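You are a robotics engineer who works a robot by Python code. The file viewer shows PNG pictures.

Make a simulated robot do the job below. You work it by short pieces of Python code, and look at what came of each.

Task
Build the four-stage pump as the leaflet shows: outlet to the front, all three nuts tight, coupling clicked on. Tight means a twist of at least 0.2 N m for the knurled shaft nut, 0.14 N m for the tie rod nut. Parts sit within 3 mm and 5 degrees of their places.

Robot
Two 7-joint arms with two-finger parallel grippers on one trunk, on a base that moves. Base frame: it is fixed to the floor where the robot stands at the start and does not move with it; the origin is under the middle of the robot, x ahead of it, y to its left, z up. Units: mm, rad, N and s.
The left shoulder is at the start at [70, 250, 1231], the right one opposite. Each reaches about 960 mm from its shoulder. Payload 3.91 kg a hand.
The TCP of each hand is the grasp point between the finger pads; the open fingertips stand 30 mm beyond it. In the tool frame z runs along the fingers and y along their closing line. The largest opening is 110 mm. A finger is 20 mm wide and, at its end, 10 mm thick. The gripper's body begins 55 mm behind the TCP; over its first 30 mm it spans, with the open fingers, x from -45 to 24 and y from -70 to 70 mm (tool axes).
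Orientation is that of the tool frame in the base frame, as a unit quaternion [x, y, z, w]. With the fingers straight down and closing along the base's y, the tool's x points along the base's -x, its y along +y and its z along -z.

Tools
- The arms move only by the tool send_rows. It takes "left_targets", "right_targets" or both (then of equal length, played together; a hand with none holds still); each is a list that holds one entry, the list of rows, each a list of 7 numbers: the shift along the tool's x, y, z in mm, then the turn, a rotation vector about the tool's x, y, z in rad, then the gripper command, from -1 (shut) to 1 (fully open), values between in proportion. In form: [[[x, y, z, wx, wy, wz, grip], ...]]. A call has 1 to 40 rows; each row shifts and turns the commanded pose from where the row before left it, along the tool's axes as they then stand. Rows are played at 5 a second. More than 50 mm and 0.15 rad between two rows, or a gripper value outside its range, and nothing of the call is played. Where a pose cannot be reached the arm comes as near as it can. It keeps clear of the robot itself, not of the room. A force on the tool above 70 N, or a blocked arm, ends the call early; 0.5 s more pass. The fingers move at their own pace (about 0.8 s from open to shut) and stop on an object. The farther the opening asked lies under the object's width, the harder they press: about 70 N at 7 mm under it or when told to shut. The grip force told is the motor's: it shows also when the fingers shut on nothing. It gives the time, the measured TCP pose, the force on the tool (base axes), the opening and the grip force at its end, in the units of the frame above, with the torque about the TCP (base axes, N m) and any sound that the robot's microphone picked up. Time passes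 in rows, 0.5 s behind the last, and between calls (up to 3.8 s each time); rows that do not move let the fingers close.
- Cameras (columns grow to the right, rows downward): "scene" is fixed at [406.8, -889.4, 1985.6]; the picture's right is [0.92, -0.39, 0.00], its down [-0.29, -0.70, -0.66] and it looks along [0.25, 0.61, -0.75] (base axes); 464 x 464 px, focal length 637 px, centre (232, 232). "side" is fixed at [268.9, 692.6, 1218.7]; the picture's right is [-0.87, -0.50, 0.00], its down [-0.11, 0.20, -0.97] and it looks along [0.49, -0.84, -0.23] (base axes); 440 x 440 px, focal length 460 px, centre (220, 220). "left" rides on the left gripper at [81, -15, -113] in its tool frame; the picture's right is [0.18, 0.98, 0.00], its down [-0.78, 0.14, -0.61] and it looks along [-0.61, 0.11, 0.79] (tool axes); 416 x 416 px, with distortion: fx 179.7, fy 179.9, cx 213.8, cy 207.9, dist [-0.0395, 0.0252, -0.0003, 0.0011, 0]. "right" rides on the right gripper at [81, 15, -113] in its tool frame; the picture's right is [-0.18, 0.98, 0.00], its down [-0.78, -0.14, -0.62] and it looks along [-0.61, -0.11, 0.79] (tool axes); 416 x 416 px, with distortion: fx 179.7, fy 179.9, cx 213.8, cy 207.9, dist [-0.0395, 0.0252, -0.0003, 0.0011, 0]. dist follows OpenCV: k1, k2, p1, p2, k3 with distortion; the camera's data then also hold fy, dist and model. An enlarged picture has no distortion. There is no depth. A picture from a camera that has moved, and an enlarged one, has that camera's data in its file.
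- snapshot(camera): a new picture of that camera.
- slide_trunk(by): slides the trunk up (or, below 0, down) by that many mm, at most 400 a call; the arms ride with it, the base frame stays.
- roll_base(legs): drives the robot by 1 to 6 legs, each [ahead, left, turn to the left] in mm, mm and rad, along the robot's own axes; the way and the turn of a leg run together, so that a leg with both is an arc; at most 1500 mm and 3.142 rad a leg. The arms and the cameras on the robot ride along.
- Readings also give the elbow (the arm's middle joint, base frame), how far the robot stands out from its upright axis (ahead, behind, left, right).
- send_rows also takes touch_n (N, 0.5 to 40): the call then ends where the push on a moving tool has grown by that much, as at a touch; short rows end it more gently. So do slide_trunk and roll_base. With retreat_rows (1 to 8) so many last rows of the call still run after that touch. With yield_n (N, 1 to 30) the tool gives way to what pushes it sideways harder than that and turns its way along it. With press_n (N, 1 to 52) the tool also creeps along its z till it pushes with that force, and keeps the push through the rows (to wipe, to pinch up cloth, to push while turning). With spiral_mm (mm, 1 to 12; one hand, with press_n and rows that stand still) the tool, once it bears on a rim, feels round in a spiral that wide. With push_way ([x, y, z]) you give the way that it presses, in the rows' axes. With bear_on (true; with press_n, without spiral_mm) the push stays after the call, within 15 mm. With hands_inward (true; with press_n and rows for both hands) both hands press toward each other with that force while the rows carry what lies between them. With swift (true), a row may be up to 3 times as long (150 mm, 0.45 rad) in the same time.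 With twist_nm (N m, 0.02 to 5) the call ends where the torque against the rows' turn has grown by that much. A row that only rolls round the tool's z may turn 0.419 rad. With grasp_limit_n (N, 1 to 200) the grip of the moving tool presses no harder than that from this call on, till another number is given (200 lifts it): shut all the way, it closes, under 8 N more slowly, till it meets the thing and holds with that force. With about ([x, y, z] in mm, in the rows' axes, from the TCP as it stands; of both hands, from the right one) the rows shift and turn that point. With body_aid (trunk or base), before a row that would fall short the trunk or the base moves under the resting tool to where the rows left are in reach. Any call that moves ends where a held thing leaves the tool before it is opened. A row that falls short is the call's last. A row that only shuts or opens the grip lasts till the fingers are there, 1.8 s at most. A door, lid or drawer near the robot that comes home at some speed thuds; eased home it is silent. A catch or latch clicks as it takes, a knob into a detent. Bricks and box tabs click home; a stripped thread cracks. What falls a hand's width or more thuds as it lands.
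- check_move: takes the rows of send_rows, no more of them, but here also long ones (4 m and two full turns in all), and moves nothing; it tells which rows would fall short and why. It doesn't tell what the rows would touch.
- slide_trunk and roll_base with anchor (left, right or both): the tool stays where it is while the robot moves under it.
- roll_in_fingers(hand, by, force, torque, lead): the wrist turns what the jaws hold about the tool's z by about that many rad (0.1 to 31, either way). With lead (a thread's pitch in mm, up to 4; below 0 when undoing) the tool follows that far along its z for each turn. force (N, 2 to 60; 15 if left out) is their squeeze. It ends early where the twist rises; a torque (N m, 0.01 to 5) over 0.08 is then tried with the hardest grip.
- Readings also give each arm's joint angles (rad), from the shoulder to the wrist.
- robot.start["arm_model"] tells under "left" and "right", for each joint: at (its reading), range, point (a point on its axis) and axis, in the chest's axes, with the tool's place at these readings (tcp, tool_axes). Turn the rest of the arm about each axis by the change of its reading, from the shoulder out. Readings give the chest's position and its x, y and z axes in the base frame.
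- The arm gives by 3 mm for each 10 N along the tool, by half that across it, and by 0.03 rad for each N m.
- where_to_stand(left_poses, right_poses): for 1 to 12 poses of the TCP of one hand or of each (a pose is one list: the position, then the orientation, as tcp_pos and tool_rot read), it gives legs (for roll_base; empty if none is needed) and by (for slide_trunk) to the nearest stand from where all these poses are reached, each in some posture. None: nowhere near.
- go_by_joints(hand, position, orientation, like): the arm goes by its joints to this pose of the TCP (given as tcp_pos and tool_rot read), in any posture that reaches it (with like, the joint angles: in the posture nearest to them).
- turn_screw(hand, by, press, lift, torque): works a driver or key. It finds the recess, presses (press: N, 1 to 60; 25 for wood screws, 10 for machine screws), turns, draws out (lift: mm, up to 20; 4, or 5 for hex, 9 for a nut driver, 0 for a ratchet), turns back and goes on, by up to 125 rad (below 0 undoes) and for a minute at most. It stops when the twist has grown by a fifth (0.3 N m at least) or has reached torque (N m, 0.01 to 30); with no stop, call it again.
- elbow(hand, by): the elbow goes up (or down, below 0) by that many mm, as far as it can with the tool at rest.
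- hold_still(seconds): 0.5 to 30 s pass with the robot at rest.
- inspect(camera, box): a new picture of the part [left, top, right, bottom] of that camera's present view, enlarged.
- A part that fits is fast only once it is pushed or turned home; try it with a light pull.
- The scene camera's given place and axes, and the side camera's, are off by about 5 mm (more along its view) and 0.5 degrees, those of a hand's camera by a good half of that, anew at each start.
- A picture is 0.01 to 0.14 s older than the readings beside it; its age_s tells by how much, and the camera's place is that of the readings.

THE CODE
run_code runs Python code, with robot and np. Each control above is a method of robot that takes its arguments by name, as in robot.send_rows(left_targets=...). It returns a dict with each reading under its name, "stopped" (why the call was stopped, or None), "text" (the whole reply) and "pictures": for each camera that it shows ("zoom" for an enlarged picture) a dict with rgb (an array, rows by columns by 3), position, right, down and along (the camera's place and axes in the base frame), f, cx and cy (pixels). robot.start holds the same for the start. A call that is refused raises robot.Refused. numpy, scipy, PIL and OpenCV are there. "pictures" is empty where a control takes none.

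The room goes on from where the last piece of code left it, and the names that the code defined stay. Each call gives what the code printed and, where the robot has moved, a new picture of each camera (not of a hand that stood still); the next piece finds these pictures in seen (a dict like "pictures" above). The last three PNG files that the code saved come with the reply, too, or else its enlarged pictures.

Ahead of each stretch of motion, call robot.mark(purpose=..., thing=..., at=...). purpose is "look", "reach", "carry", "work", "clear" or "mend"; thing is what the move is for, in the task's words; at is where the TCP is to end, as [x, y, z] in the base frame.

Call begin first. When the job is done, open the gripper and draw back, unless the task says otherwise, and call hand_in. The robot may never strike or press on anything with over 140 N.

Request:
begin()

```text
The code runs in /workdir/runs/start0.
t: 0.0
left_tcp_pos: [455.8, 206.2, 1289.5]
left_tool_rot: [0.0, 1.0, 0.0, 0.0]
left_ft_force: [-0.1, -0.1, 0.0]
left_moment: [0.0, 0.0, -0.05]
left_opening: 110.0
left_grasp_force: 0.1
left_joint angles: [1.84, 0.794, -1.18, 1.974, -1.136, 2.011, -1.824]
left_elbow: [349.6, 520.6, 1314.8]
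right_tcp_pos: [446.3, -227.3, 1249.0]
right_tool_rot: [0.0, 1.0, 0.0, -0.002]
right_ft_force: [0.5, -0.3, 0.1]
right_moment: [-0.01, -0.01, 0.02]
right_opening: 109.9
right_grasp_force: 0.0
right_joint angles: [1.71, 0.867, -1.11, 2.072, -1.194, 2.011, -1.831]
right_elbow: [338.4, -544.8, 1275.7]
trunk travel left (down, up): [-666.0, 274.0]
robot x, y, heading: [2.1, -0.4, 0.002]
stands out: [505.0, 290.0, 601.0, 623.0]
chest position: [3.1, 0.3, 1230.3]
chest axes: [[1.0, 0.0, -0.0036], [0.0, 1.0, 0.0001], [0.0036, -0.0001, 1.0]]
at 0 s; pictures: scene, right, left, side
```

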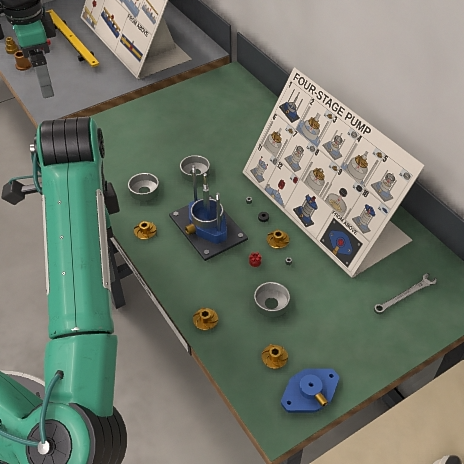

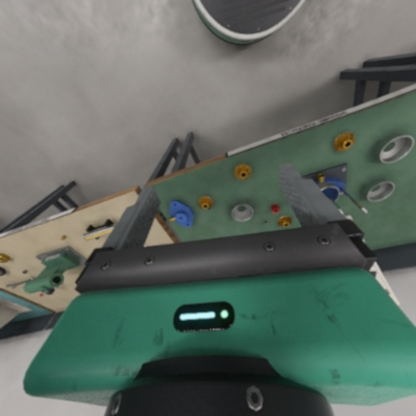

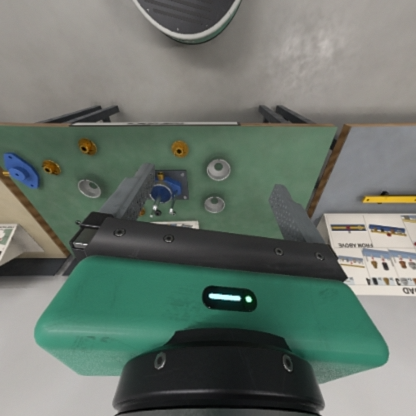

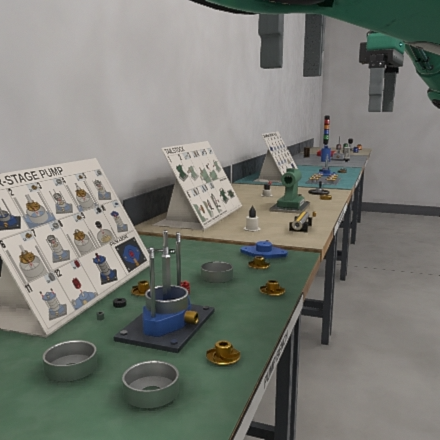

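```python
from PIL import Image
import cv2, json
def save(pic, name, scale=1):
    im = Image.fromarray(np.asarray(pic['rgb']).astype(np.uint8))
    if scale!=1: im = im.resize((int(im.width*scale), int(im.height*scale)), Image.LANCZOS)
    im.save(name)
print(robot.start.keys())
print(robot.start['arm_model'])
r = robot.inspect(camera='scene', box=[240,60,430,280])
p=r['pictures']['zoom']; print({k:(v if k!='rgb' else v.shape) for k,v in p.items()}); print(r['text'])
save(p,'a.png',2)
r = robot.inspect(camera='side', box=[0,150,160,340])
save(r['pictures']['zoom'],'b.png',2)
```

```text
dict_keys(['stopped', 'text', 't', 'left_tcp_pos', 'left_tool_rot', 'left_ft_force', 'left_moment', 'left_opening', 'left_grasp_force', 'left_joint angles', 'left_elbow', 'right_tcp_pos', 'right_tool_rot', 'right_ft_force', 'right_moment', 'right_opening', 'right_grasp_force', 'right_joint angles', 'right_elbow', 'trunk travel left (down, up)', 'robot x, y, heading', 'stands out', 'chest position', 'chest axes', 'pictures', 'arm_model'])
{'left': {'at': [1.8387, 0.79343, -1.17897, 1.97397, -1.13569, 2.00975, -1.82457], 'range': [[-1.15192, 2.96706], [-0.40143, 2.56563], [-2.56563, 2.56563], [0.03491, 2.51327], [-2.86234, 2.86234], [-2.00713, 2.00713], [-3.00197, 3.00197]], 'point': [[65.6, 174.5, 0.6], [65.6, 250.1, 0.5], [146.7, 335.7, 23.1], [346.5, 522.3, 86.7], [389.7, 426.6, 145.0], [446.2, 206.3, 252.5], [446.5, 206.2, 197.5]], 'axis': [[0.0, -1.0, 0.0001], [-0.2682, 0.0001, 0.9634], [-0.6757, -0.7128, -0.1881], [0.5101, -0.2679, -0.8173], [-0.2245, 0.8758, -0.4272], [0.9679, 0.2511, 0.0062], [-0.0066, 0.0008, 1.0]], 'slides': [False, False, False, False, False, False, False], 'tcp': [447.4, 206.1, 62.5], 'tool_axes': [[-1.0, 0.0, -0.0066], [0.0, 1.0, -0.0008], [0.0066, -0.0008, -1.0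]]}, 'right': {'at': [1.70972, 0.86691, -1.11038, 2.07223, -1.19381, 2.00992, -1.83033], 'range': [[-1.15192, 2.96706], [-0.40143, 2.56563], [-2.56563, 2.56563], [0.03491, 2.51327], [-2.86234, 2.86234], [-2.00713, 2.00713], [-3.00197, 3.00197]], 'point': [[65.6, -174.3, 0.6], [65.6, -249.9, 0.6], [142.5, -341.4, 11.6], [334.1, -543.2, 48.1], [378.4, -447.4, 105.4], [436.2, -227.3, 212.6], [436.5, -227.3, 157.6]], 'axis': [[0.0, -1.0, 0.0001], [0.142, -0.0001, -0.9899], [0.6406, -0.7623, 0.092], [-0.4624, -0.2874, 0.8388], [0.2296, 0.8749, 0.4264], [-0.9665, 0.2565, -0.006], [0.0062, -0.0001, -1.0]], 'slides': [False, False, False, False, False, False, False], 'tcp': [437.4, -227.3, 22.7], 'tool_axes': [[-1.0, 0.0, -0.0062], [0.0, 1.0, -0.0001], [0.0062, -0.0001, -1.0]]}}
{'position': array([ 406.8, -889.4, 1985.6]), 'right': array([ 0.9224, -0.3861,  0.    ]), 'down': array([-0.2914, -0.6961, -0.6561]), 'along': array([ 0.2533,  0.6052, -0.7547]), 'f': 1344.4, 'cx': 14.8, 'cy': 362.8, 'age_s': 0.051, 'rgb': (464, 464, 3)}
2.11 times; it has an f, cx and cy of its own
at 0 s; pictures: a.png, b.png
```

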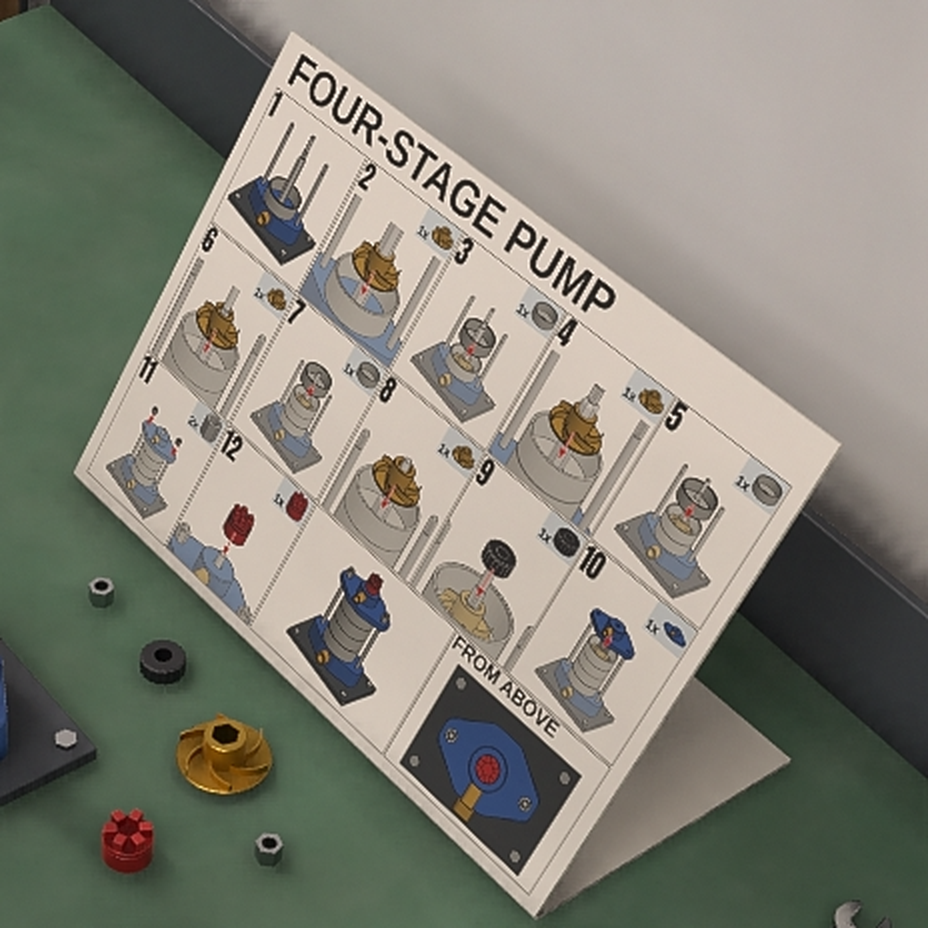

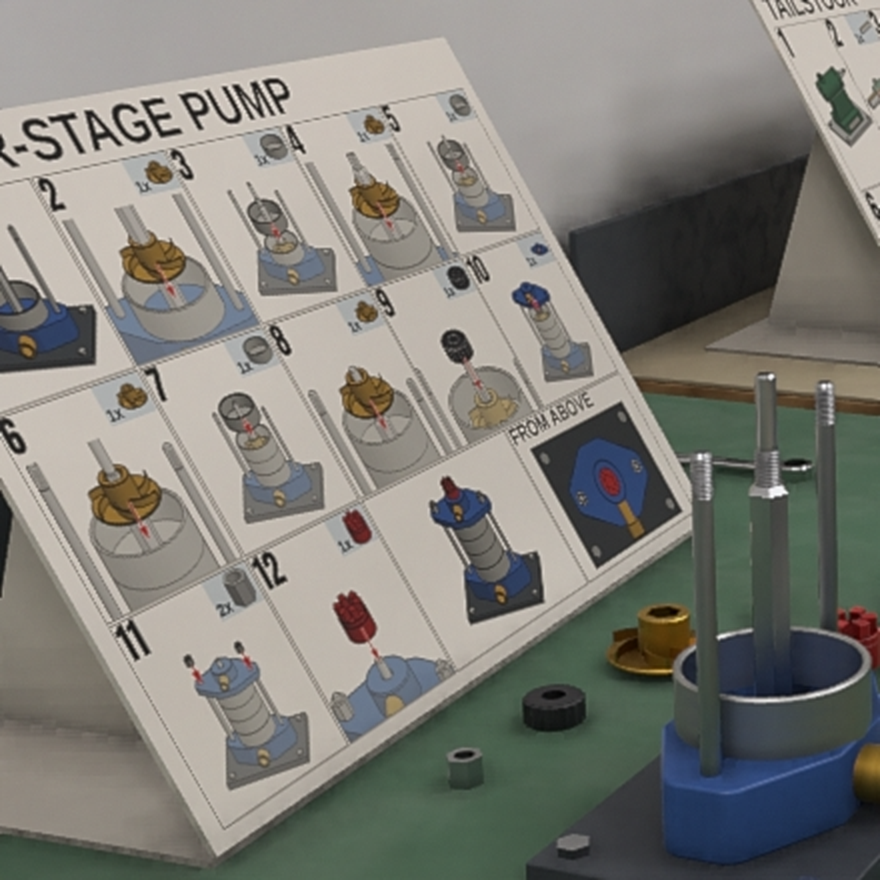

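```python
def zoom(cam, box, name=None, scale=2):
    r = robot.inspect(camera=cam, box=[float(b) for b in box]); p=r['pictures']['zoom']
    if name: save(p,name,scale)
    return p
zoom('scene',[270,80,350,160],'a.png')
zoom('scene',[325,125,410,210],'b.png')
zoom('scene',[245,125,325,205],'c.png')
```

```text
at 0 s; pictures: a.png, b.png, c.png
```

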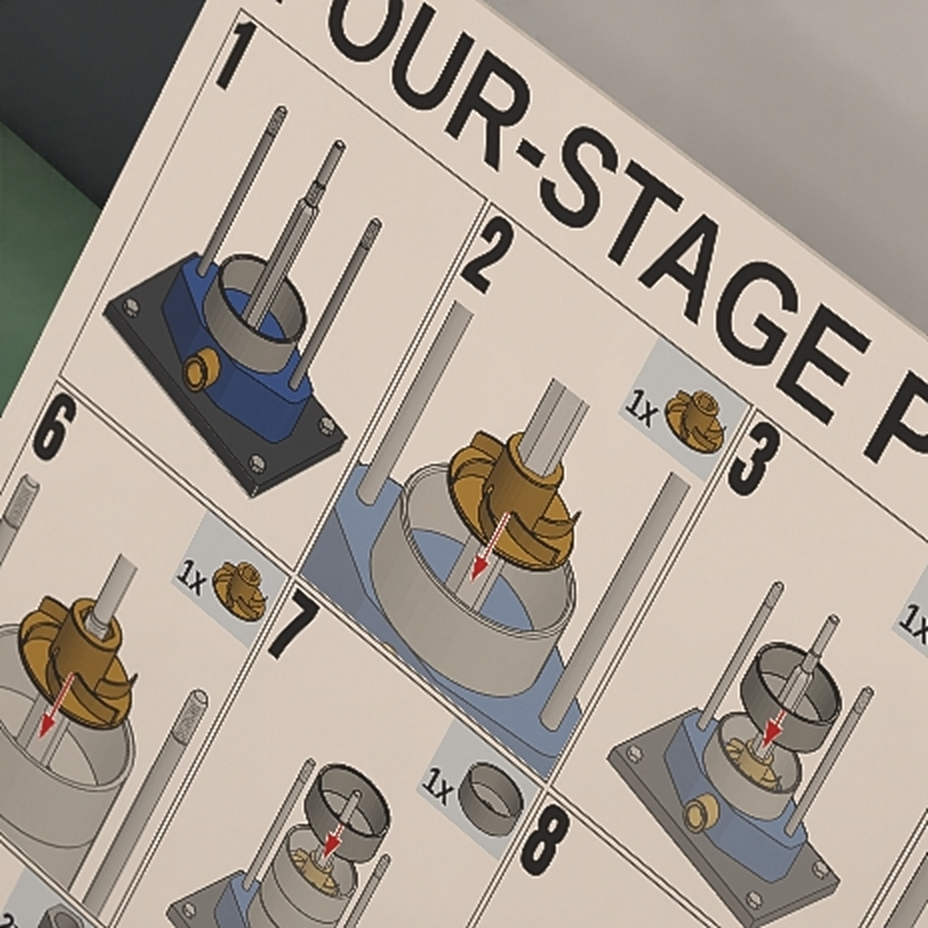

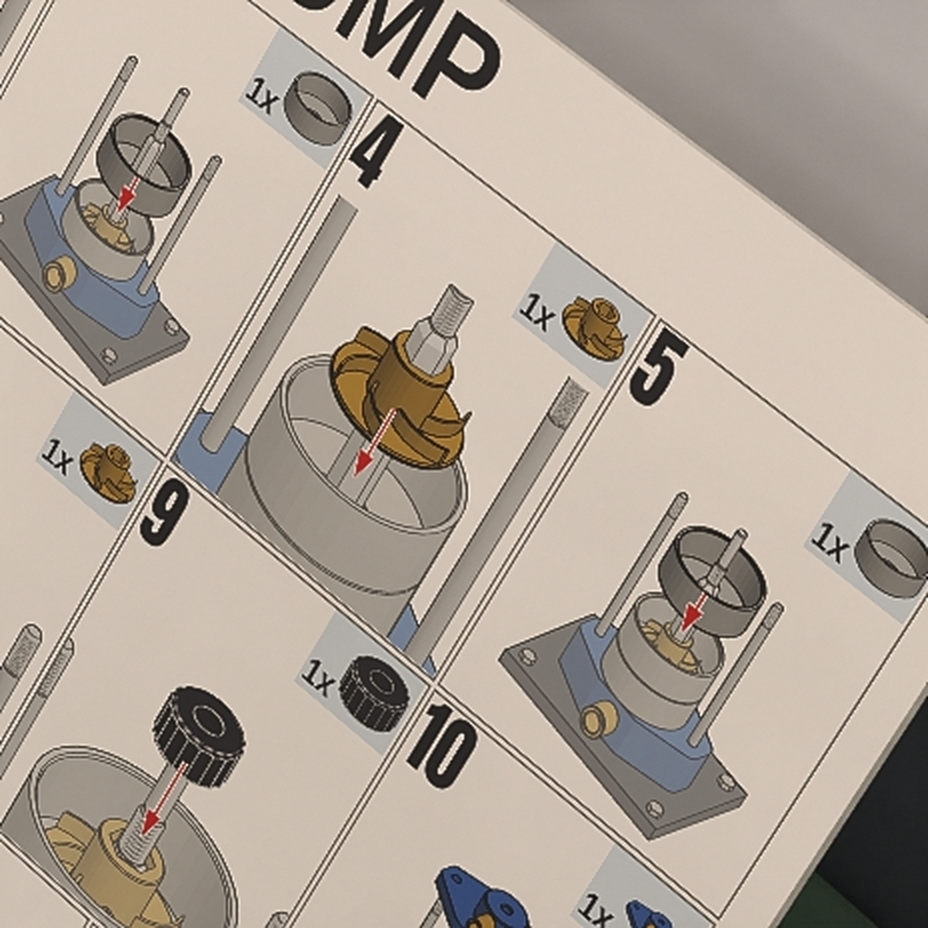

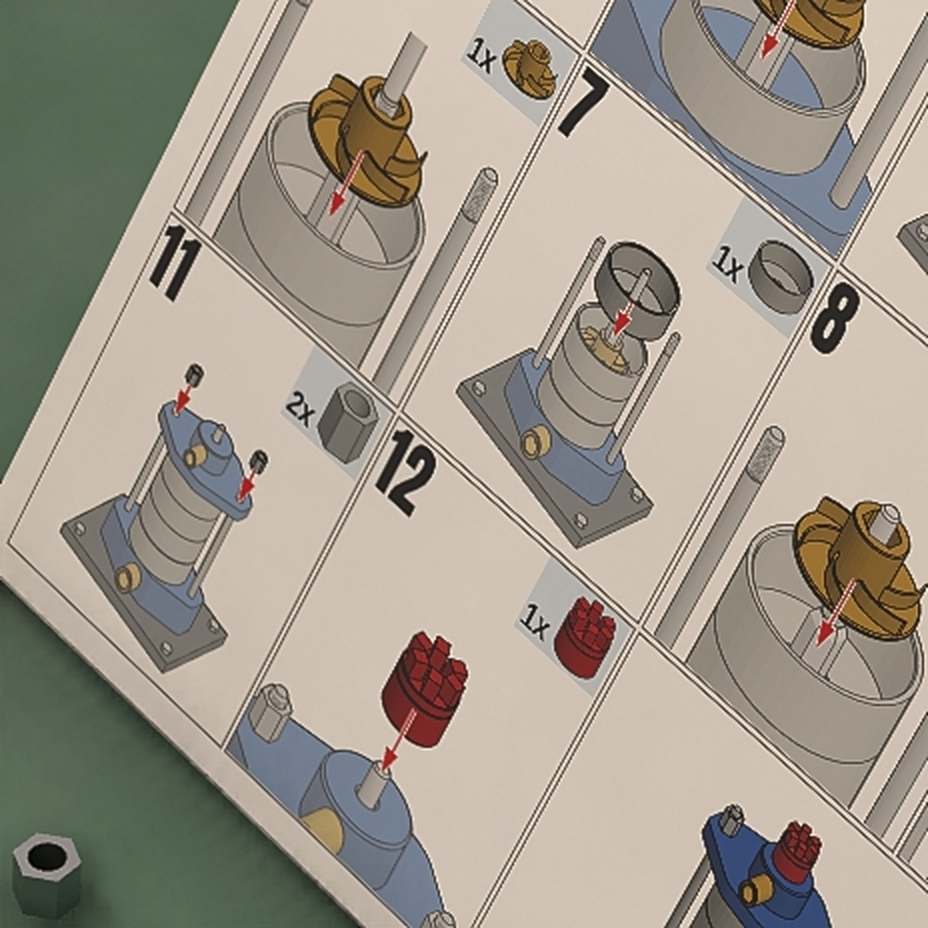

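```python
zoom('scene',[295,180,385,270],'a.png')
zoom('scene',[165,160,265,260],'b.png')
zoom('side',[105,225,225,355],'c.png')
```

```text
at 0 s; pictures: a.png, b.png, c.png
```

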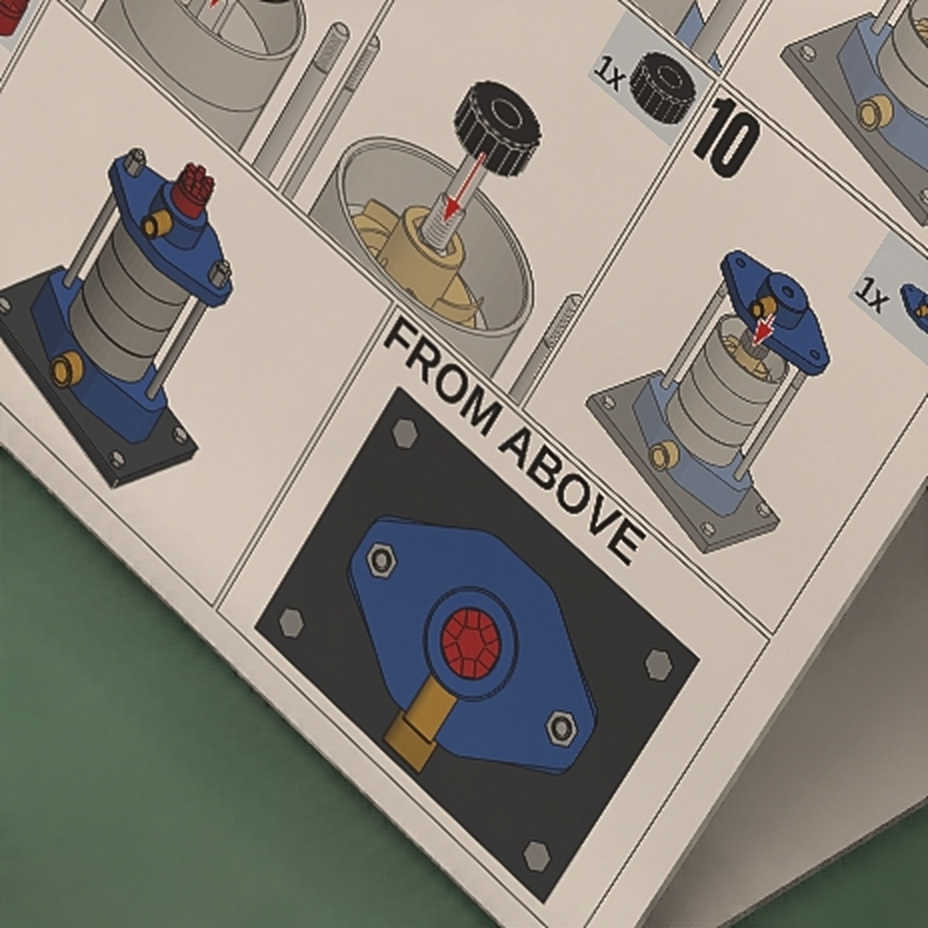

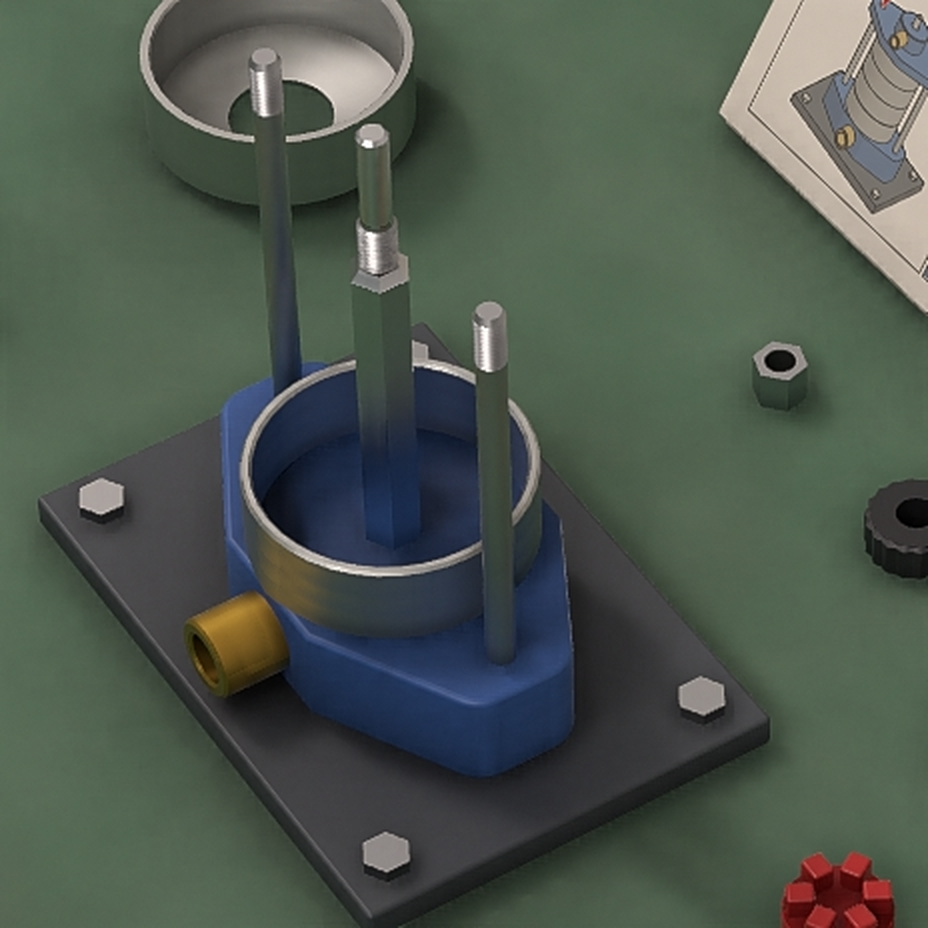

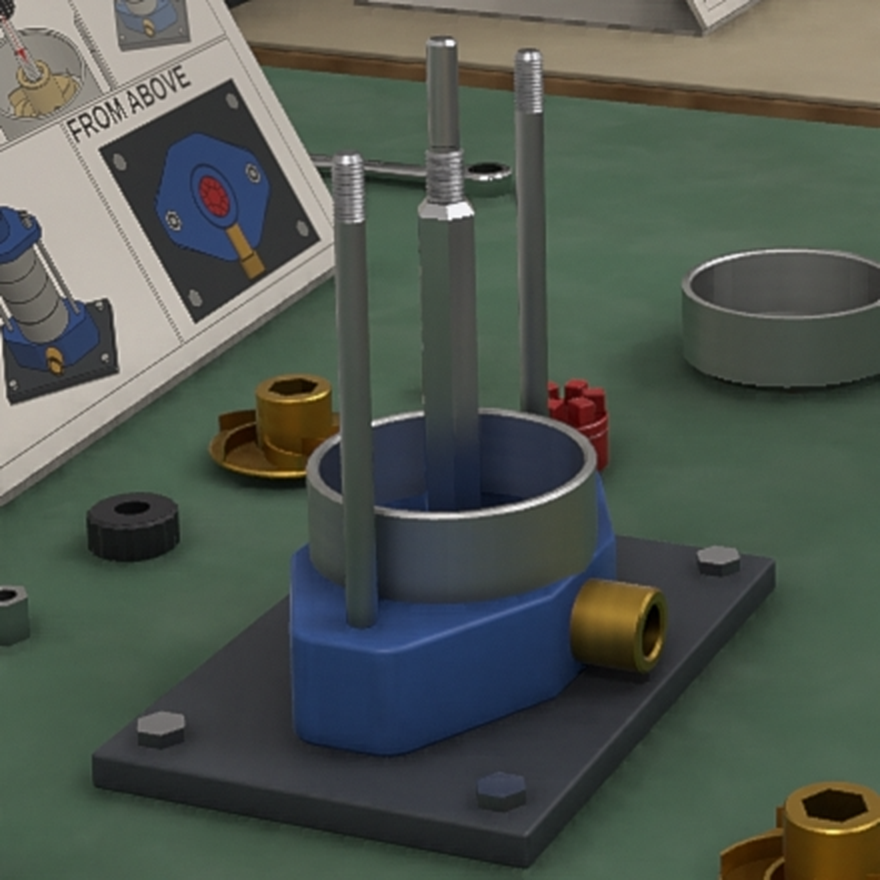

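```python
zoom('scene',[120,145,220,245],'a.png')
zoom('scene',[235,185,320,270],'b.png')
zoom('scene',[185,270,345,430],'c.png')
```

```text
at 0 s; pictures: a.png, b.png, c.png
```

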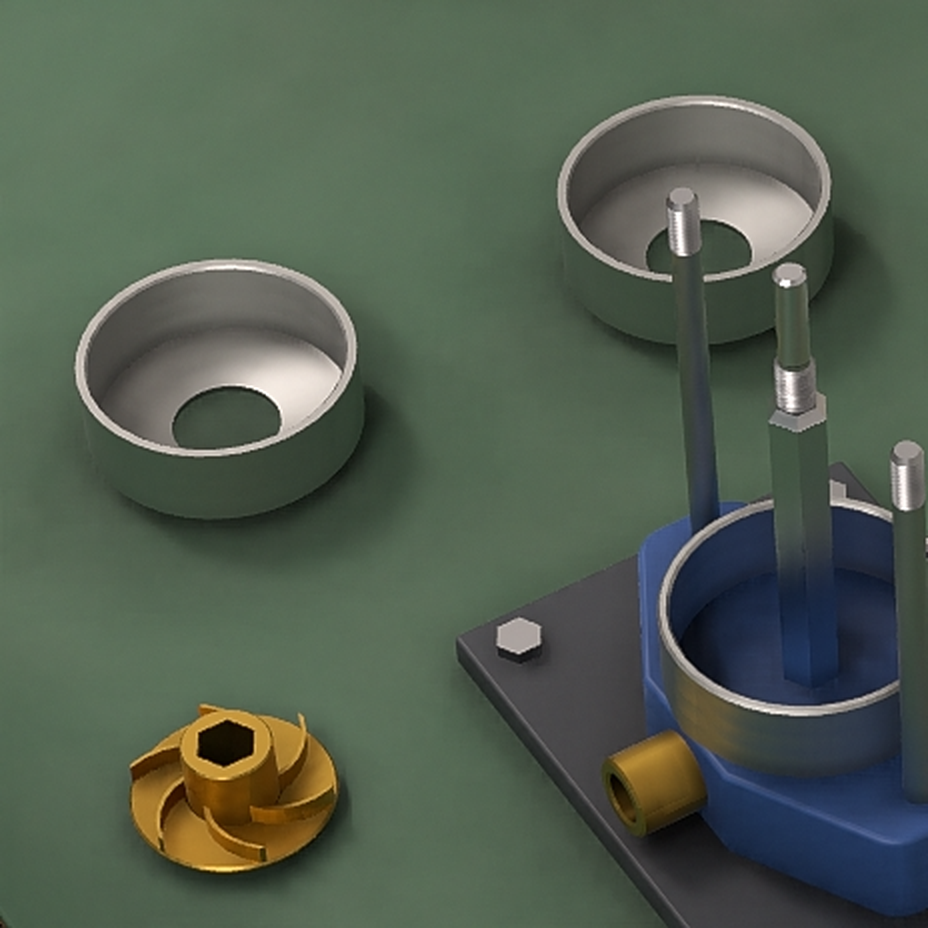

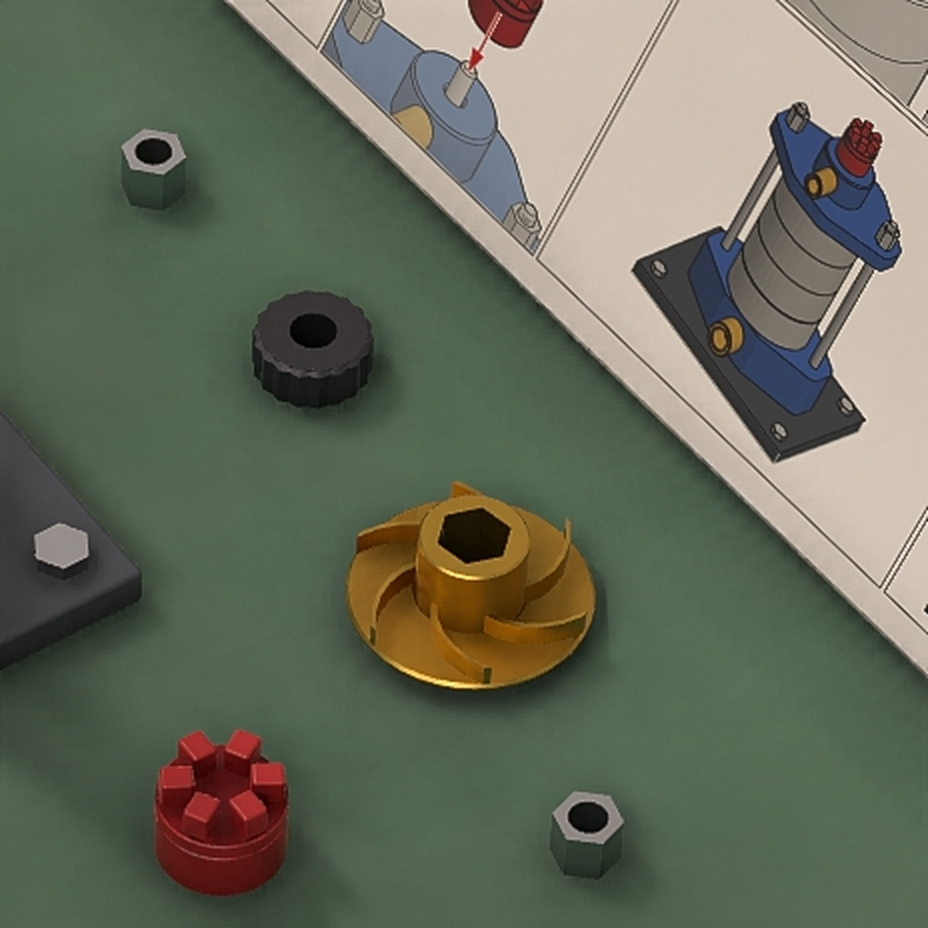

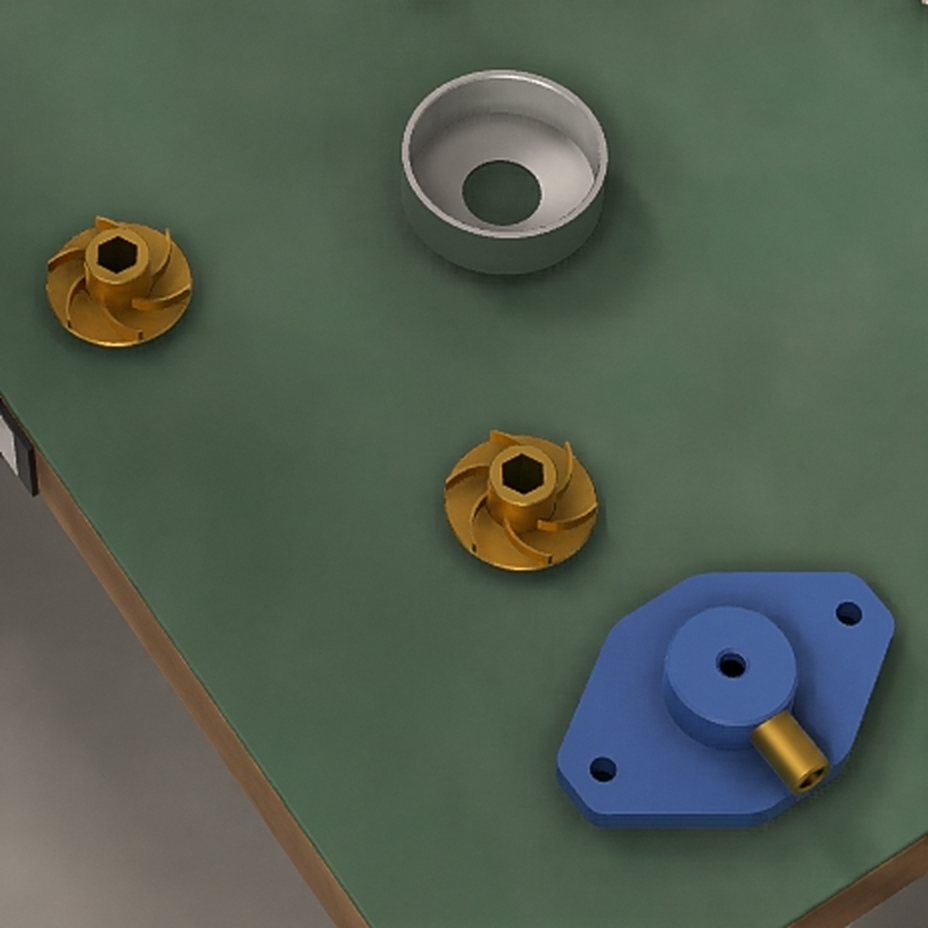

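```python
zoom('side',[195,220,295,320],'a.png')
zoom('side',[35,290,195,420],'b.png')
zoom('side',[188,315,261,388],'c.png')
```

```text
at 0 s; pictures: a.png, b.png, c.png
```

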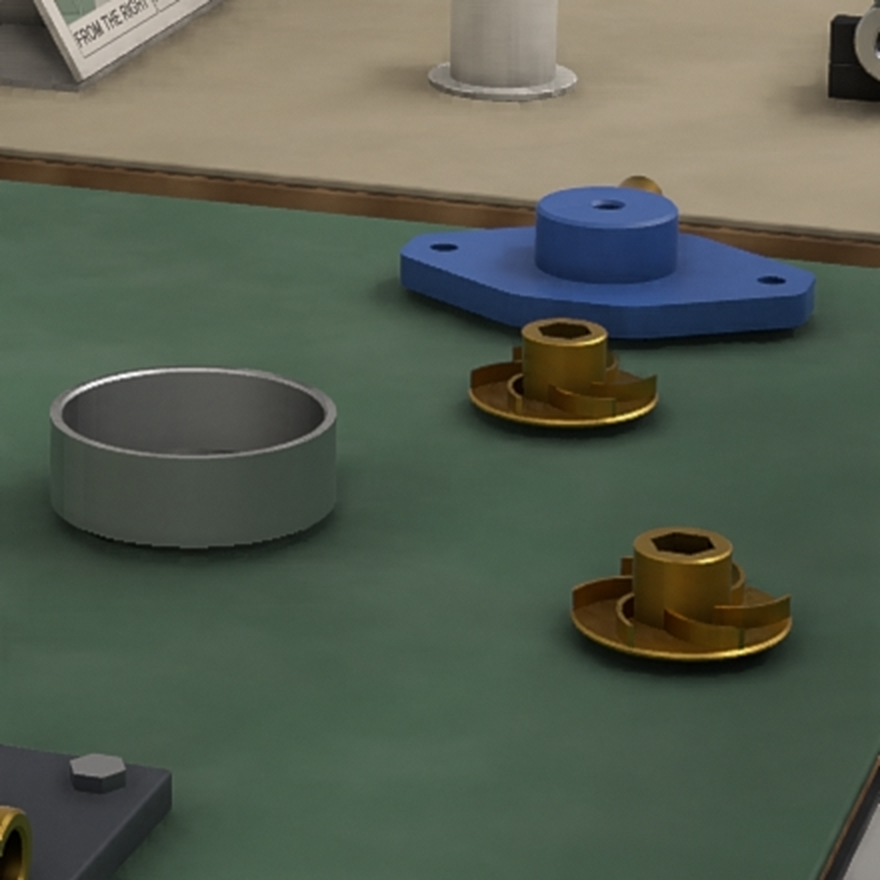

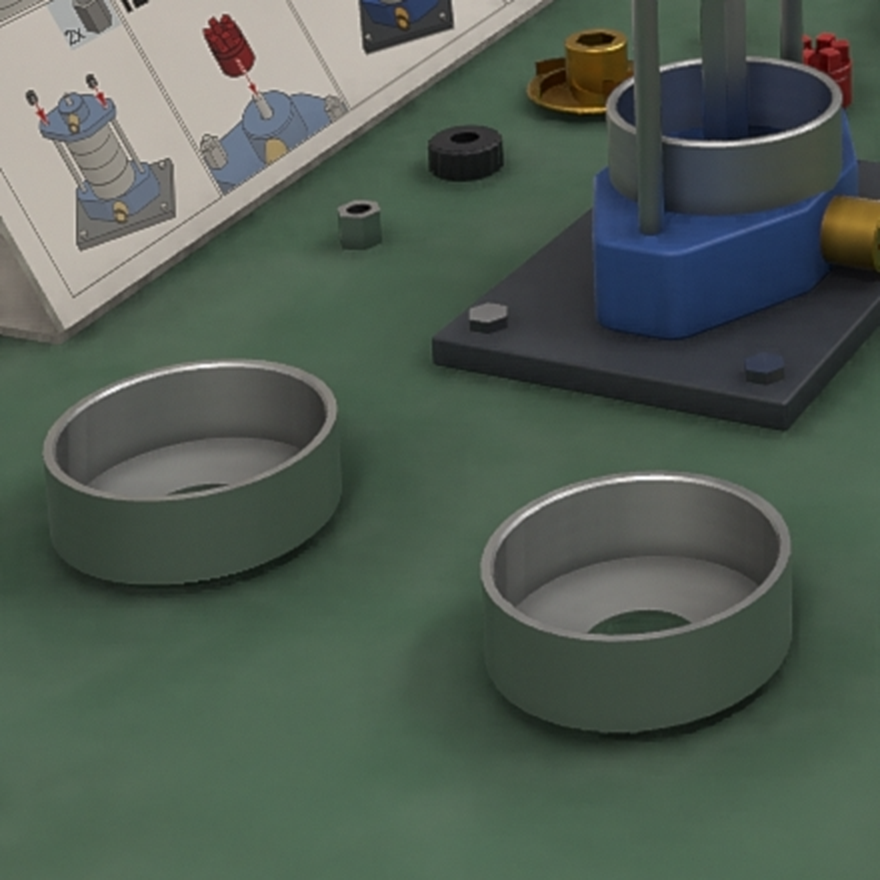

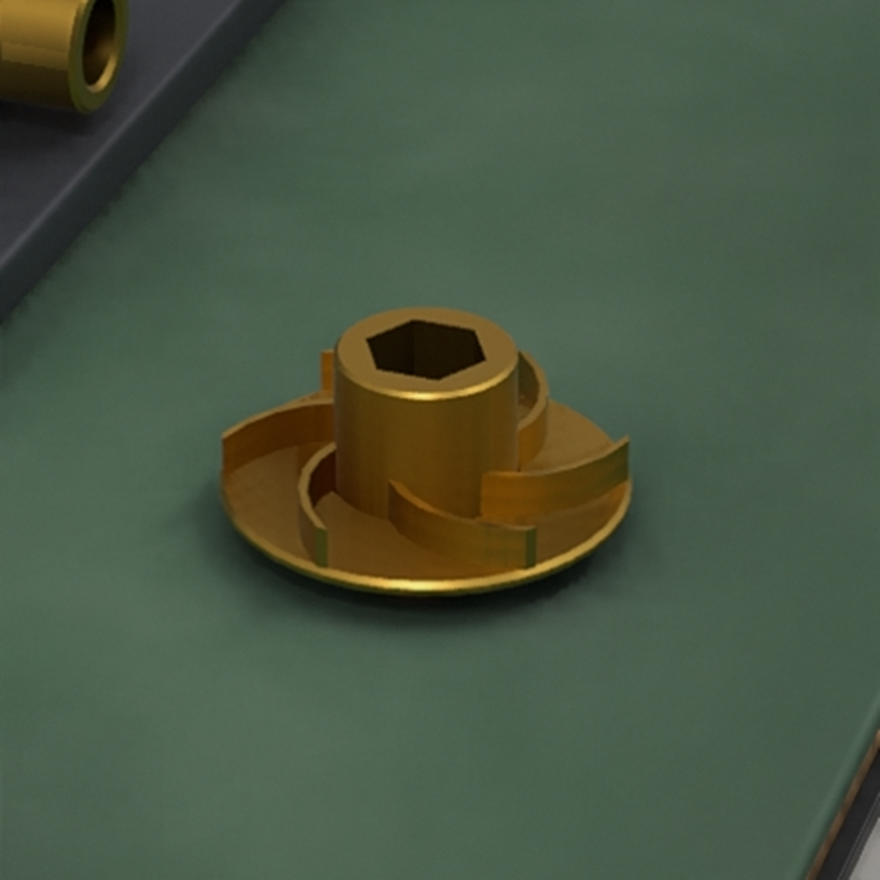

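```python
from scipy.spatial.transform import Rotation as Rot
from scipy.optimize import least_squares
np.set_printoptions(precision=4, suppress=True, linewidth=150)
def ray(p,u,v,s=2):
    d = p['along'] + (u/s-p['cx'])/p['f']*p['right'] + (v/s-p['cy'])/p['f']*p['down']
    return np.array(p['position'],float), d/np.linalg.norm(d)
def tri(rays):
    A=np.zeros((3,3)); b=np.zeros(3)
    for o,d in rays:
        M=np.eye(3)-np.outer(d,d); A+=M; b+=M@o
    x=np.linalg.solve(A,b)
    return x,[round(float(np.linalg.norm(np.cross(x-o,d))),2) for o,d in rays]
ps=zoom('scene',[165,160,265,260]); pd=zoom('side',[105,225,225,355])
for p in (ps,pd): print({k:v for k,v in p.items() if k!='rgb'})
for c in robot.start['pictures']: print(c,{k:v for k,v in robot.start['pictures'][c].items() if k!='rgb'})
for n,a,b in [('shaft',(372,133),(441,40)),('rodL',(264,56),(347,158)),('rodR',(489,311),(528,52)),('FL',(101,495),(501,785)),('FR',(386,850),(718,555))]:
    print(n,tri([ray(ps,*a),ray(pd,*b)]))
pl=zoom('left',[130,130,240,240],'a.png'); pr=zoom('right',[290,120,410,240],'b.png'); pr2=zoom('right',[160,130,300,270],'c.png')
for p in (pl,pr): print({k:v for k,v in p.items() if k!='rgb'})
```

```text
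{'position': array([ 406.8, -889.4, 1985.6]), 'right': array([ 0.9224, -0.3861,  0.    ]), 'down': array([-0.2914, -0.6961, -0.6561]), 'along': array([ 0.2533,  0.6052, -0.7547]), 'f': 2957.6, 'cx': 310.9, 'cy': 334.1, 'age_s': 0.051}
{'position': array([ 268.9,  692.6, 1218.7]), 'right': array([-0.8666, -0.4991,  0.    ]), 'down': array([-0.1145,  0.1988, -0.9733]), 'along': array([ 0.4858, -0.8434, -0.2295]), 'f': 1558.5, 'cx': 406.2, 'cy': -16.9, 'age_s': 0.023}
scene {'position': array([ 406.8, -889.4, 1985.6]), 'right': array([ 0.9224, -0.3861,  0.    ]), 'down': array([-0.2914, -0.6961, -0.6561]), 'along': array([ 0.2533,  0.6052, -0.7547]), 'f': 637.4, 'cx': 232.0, 'cy': 232.0, 'age_s': 0.051}
right {'position': array([ 364.4, -214. , 1360.8]), 'right': array([0.1764, 0.9843, 0.0011]), 'down': array([ 0.7764, -0.1398,  0.6146]), 'along': array([ 0.605 , -0.1075, -0.7889]), 'f': 179.7, 'cx': 213.8, 'cy': 207.9, 'fy': 179.9, 'dist': array([-0.0395,  0.0252, -0.0003,  0.0011,  0.    ]), 'model': 'radial', 'age_s': 0.029}
left {'position': array([ 375.4,  190.5, 1399.6]), 'right': array([-0.1767,  0.9843,  0.0001]), 'down': array([0.7766, 0.1393, 0.6145]), 'along': array([ 0.6048,  0.1087, -0.7889]), 'f': 179.7, 'cx': 213.8, 'cy': 207.9, 'fy': 179.9, 'dist': array([-0.0395,  0.0252, -0.0003,  0.0011,  0.    ]), 'model': 'radial', 'age_s': 0.031}
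side {'position': array([ 268.9,  692.6, 1218.7]), 'right': array([-0.8666, -0.4991,  0.    ]), 'down': array([-0.1145,  0.1988, -0.9733]), 'along': array([ 0.4858, -0.8434, -0.2295]), 'f': 460.5, 'cx': 220.0, 'cy': 220.0, 'age_s': 0.023}
shaft (array([ 741.9597,   64.8376, 1015.5776]), [0.69, 0.69])
rodL (array([733.0341, 116.3452, 998.7529]), [0.97, 0.97])
rodR (array([750.8381,  14.0896, 999.6867]), [0.96, 0.96])
FL (array([683.9678, 127.9272, 849.6582]), [1.9, 1.9])
FR (array([708.768 , -13.0193, 850.4894]), [2.19, 2.19])
{'position': array([ 375.4,  190.5, 1399.6]), 'right': array([-0.1767,  0.9843,  0.0001]), 'down': array([0.7766, 0.1393, 0.6145]), 'along': array([ 0.6048,  0.1087, -0.7889]), 'f': 671.4, 'cx': 317.4, 'cy': 294.7, 'age_s': 0.031}
{'position': array([ 364.4, -214. , 1360.8]), 'right': array([0.1764, 0.9843, 0.0011]), 'down': array([ 0.7764, -0.1398,  0.6146]), 'along': array([ 0.605 , -0.1075, -0.7889]), 'f': 615.2, 'cx': -261.5, 'cy': 304.5, 'age_s': 0.029}
at 0 s; pictures: a.png, b.png, c.png
```

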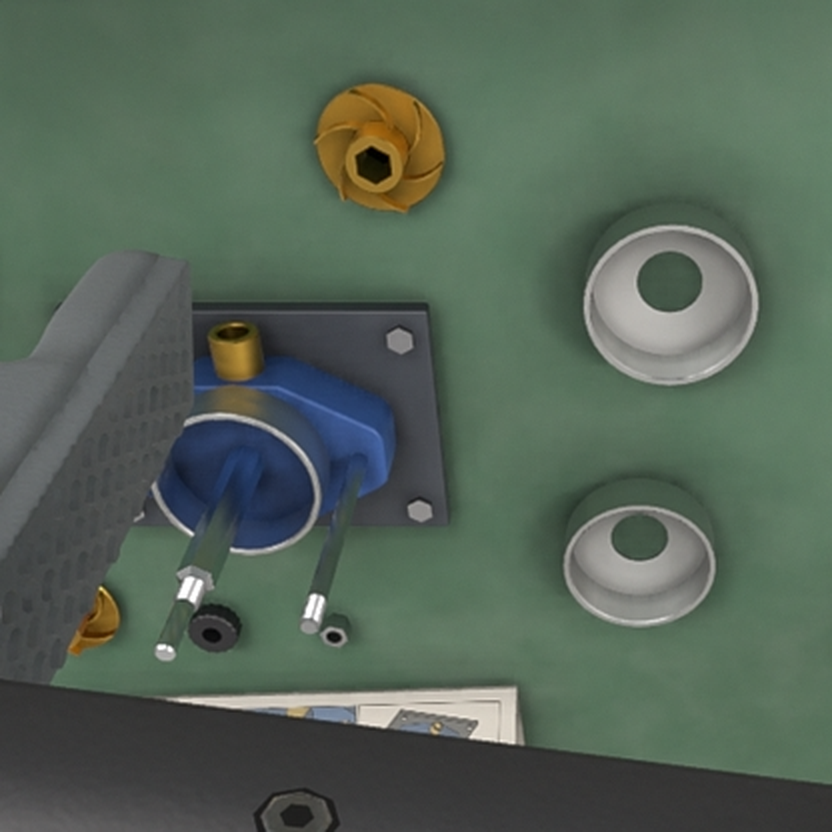

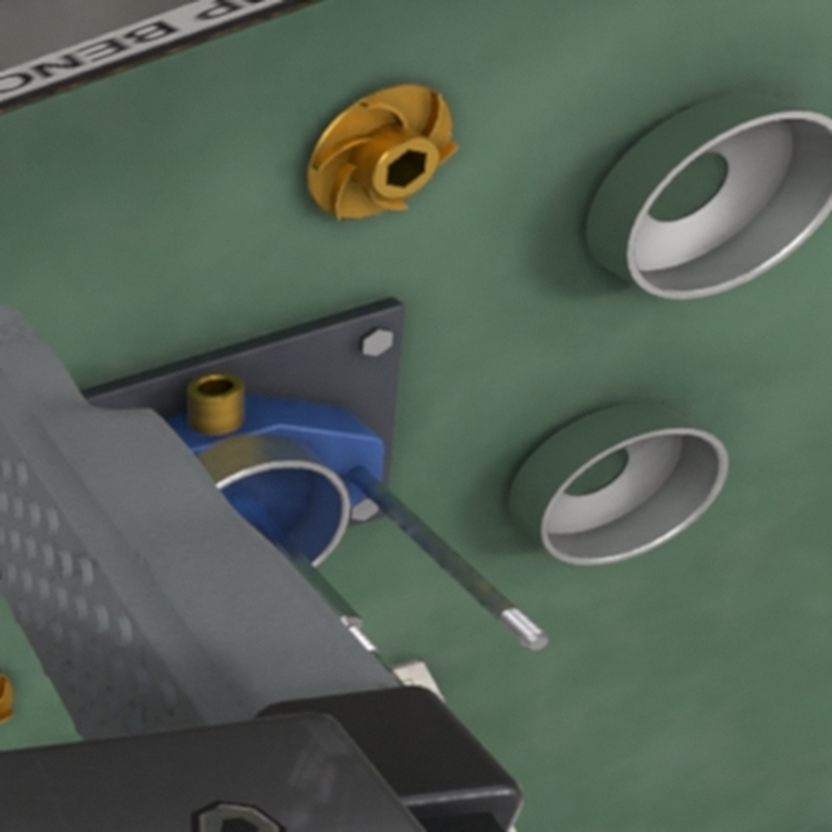

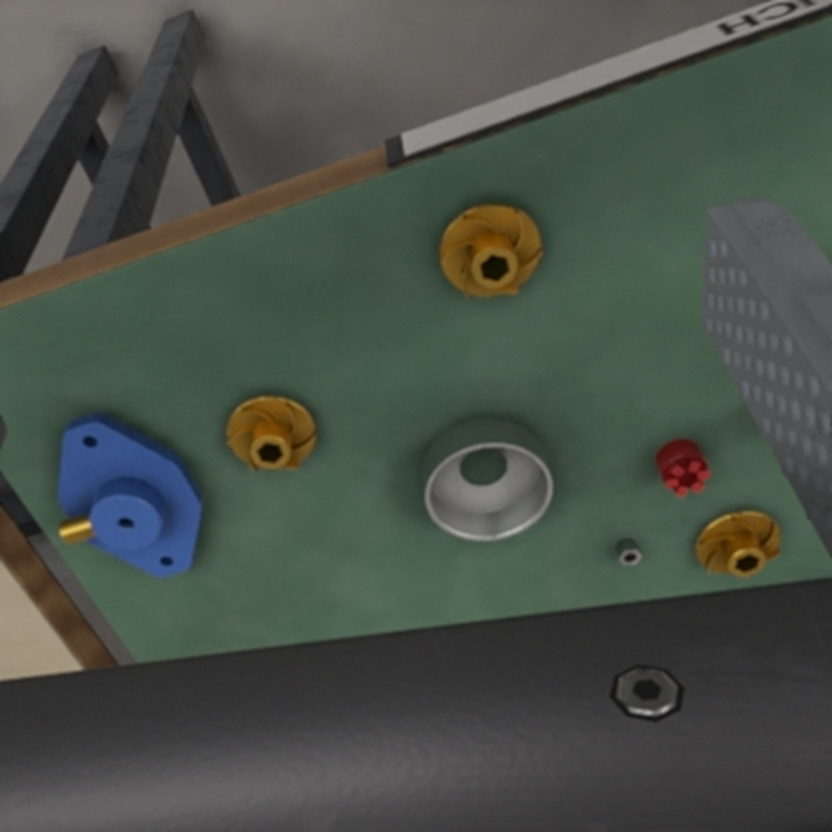

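```python
gR=zoom('side',[335,20,435,120],'a.png'); gL=zoom('side',[245,0,335,90],'b.png'); gS=zoom('scene',[0,0,105,105],'c.png')
```

```text
at 0 s; pictures: a.png, b.png, c.png
```

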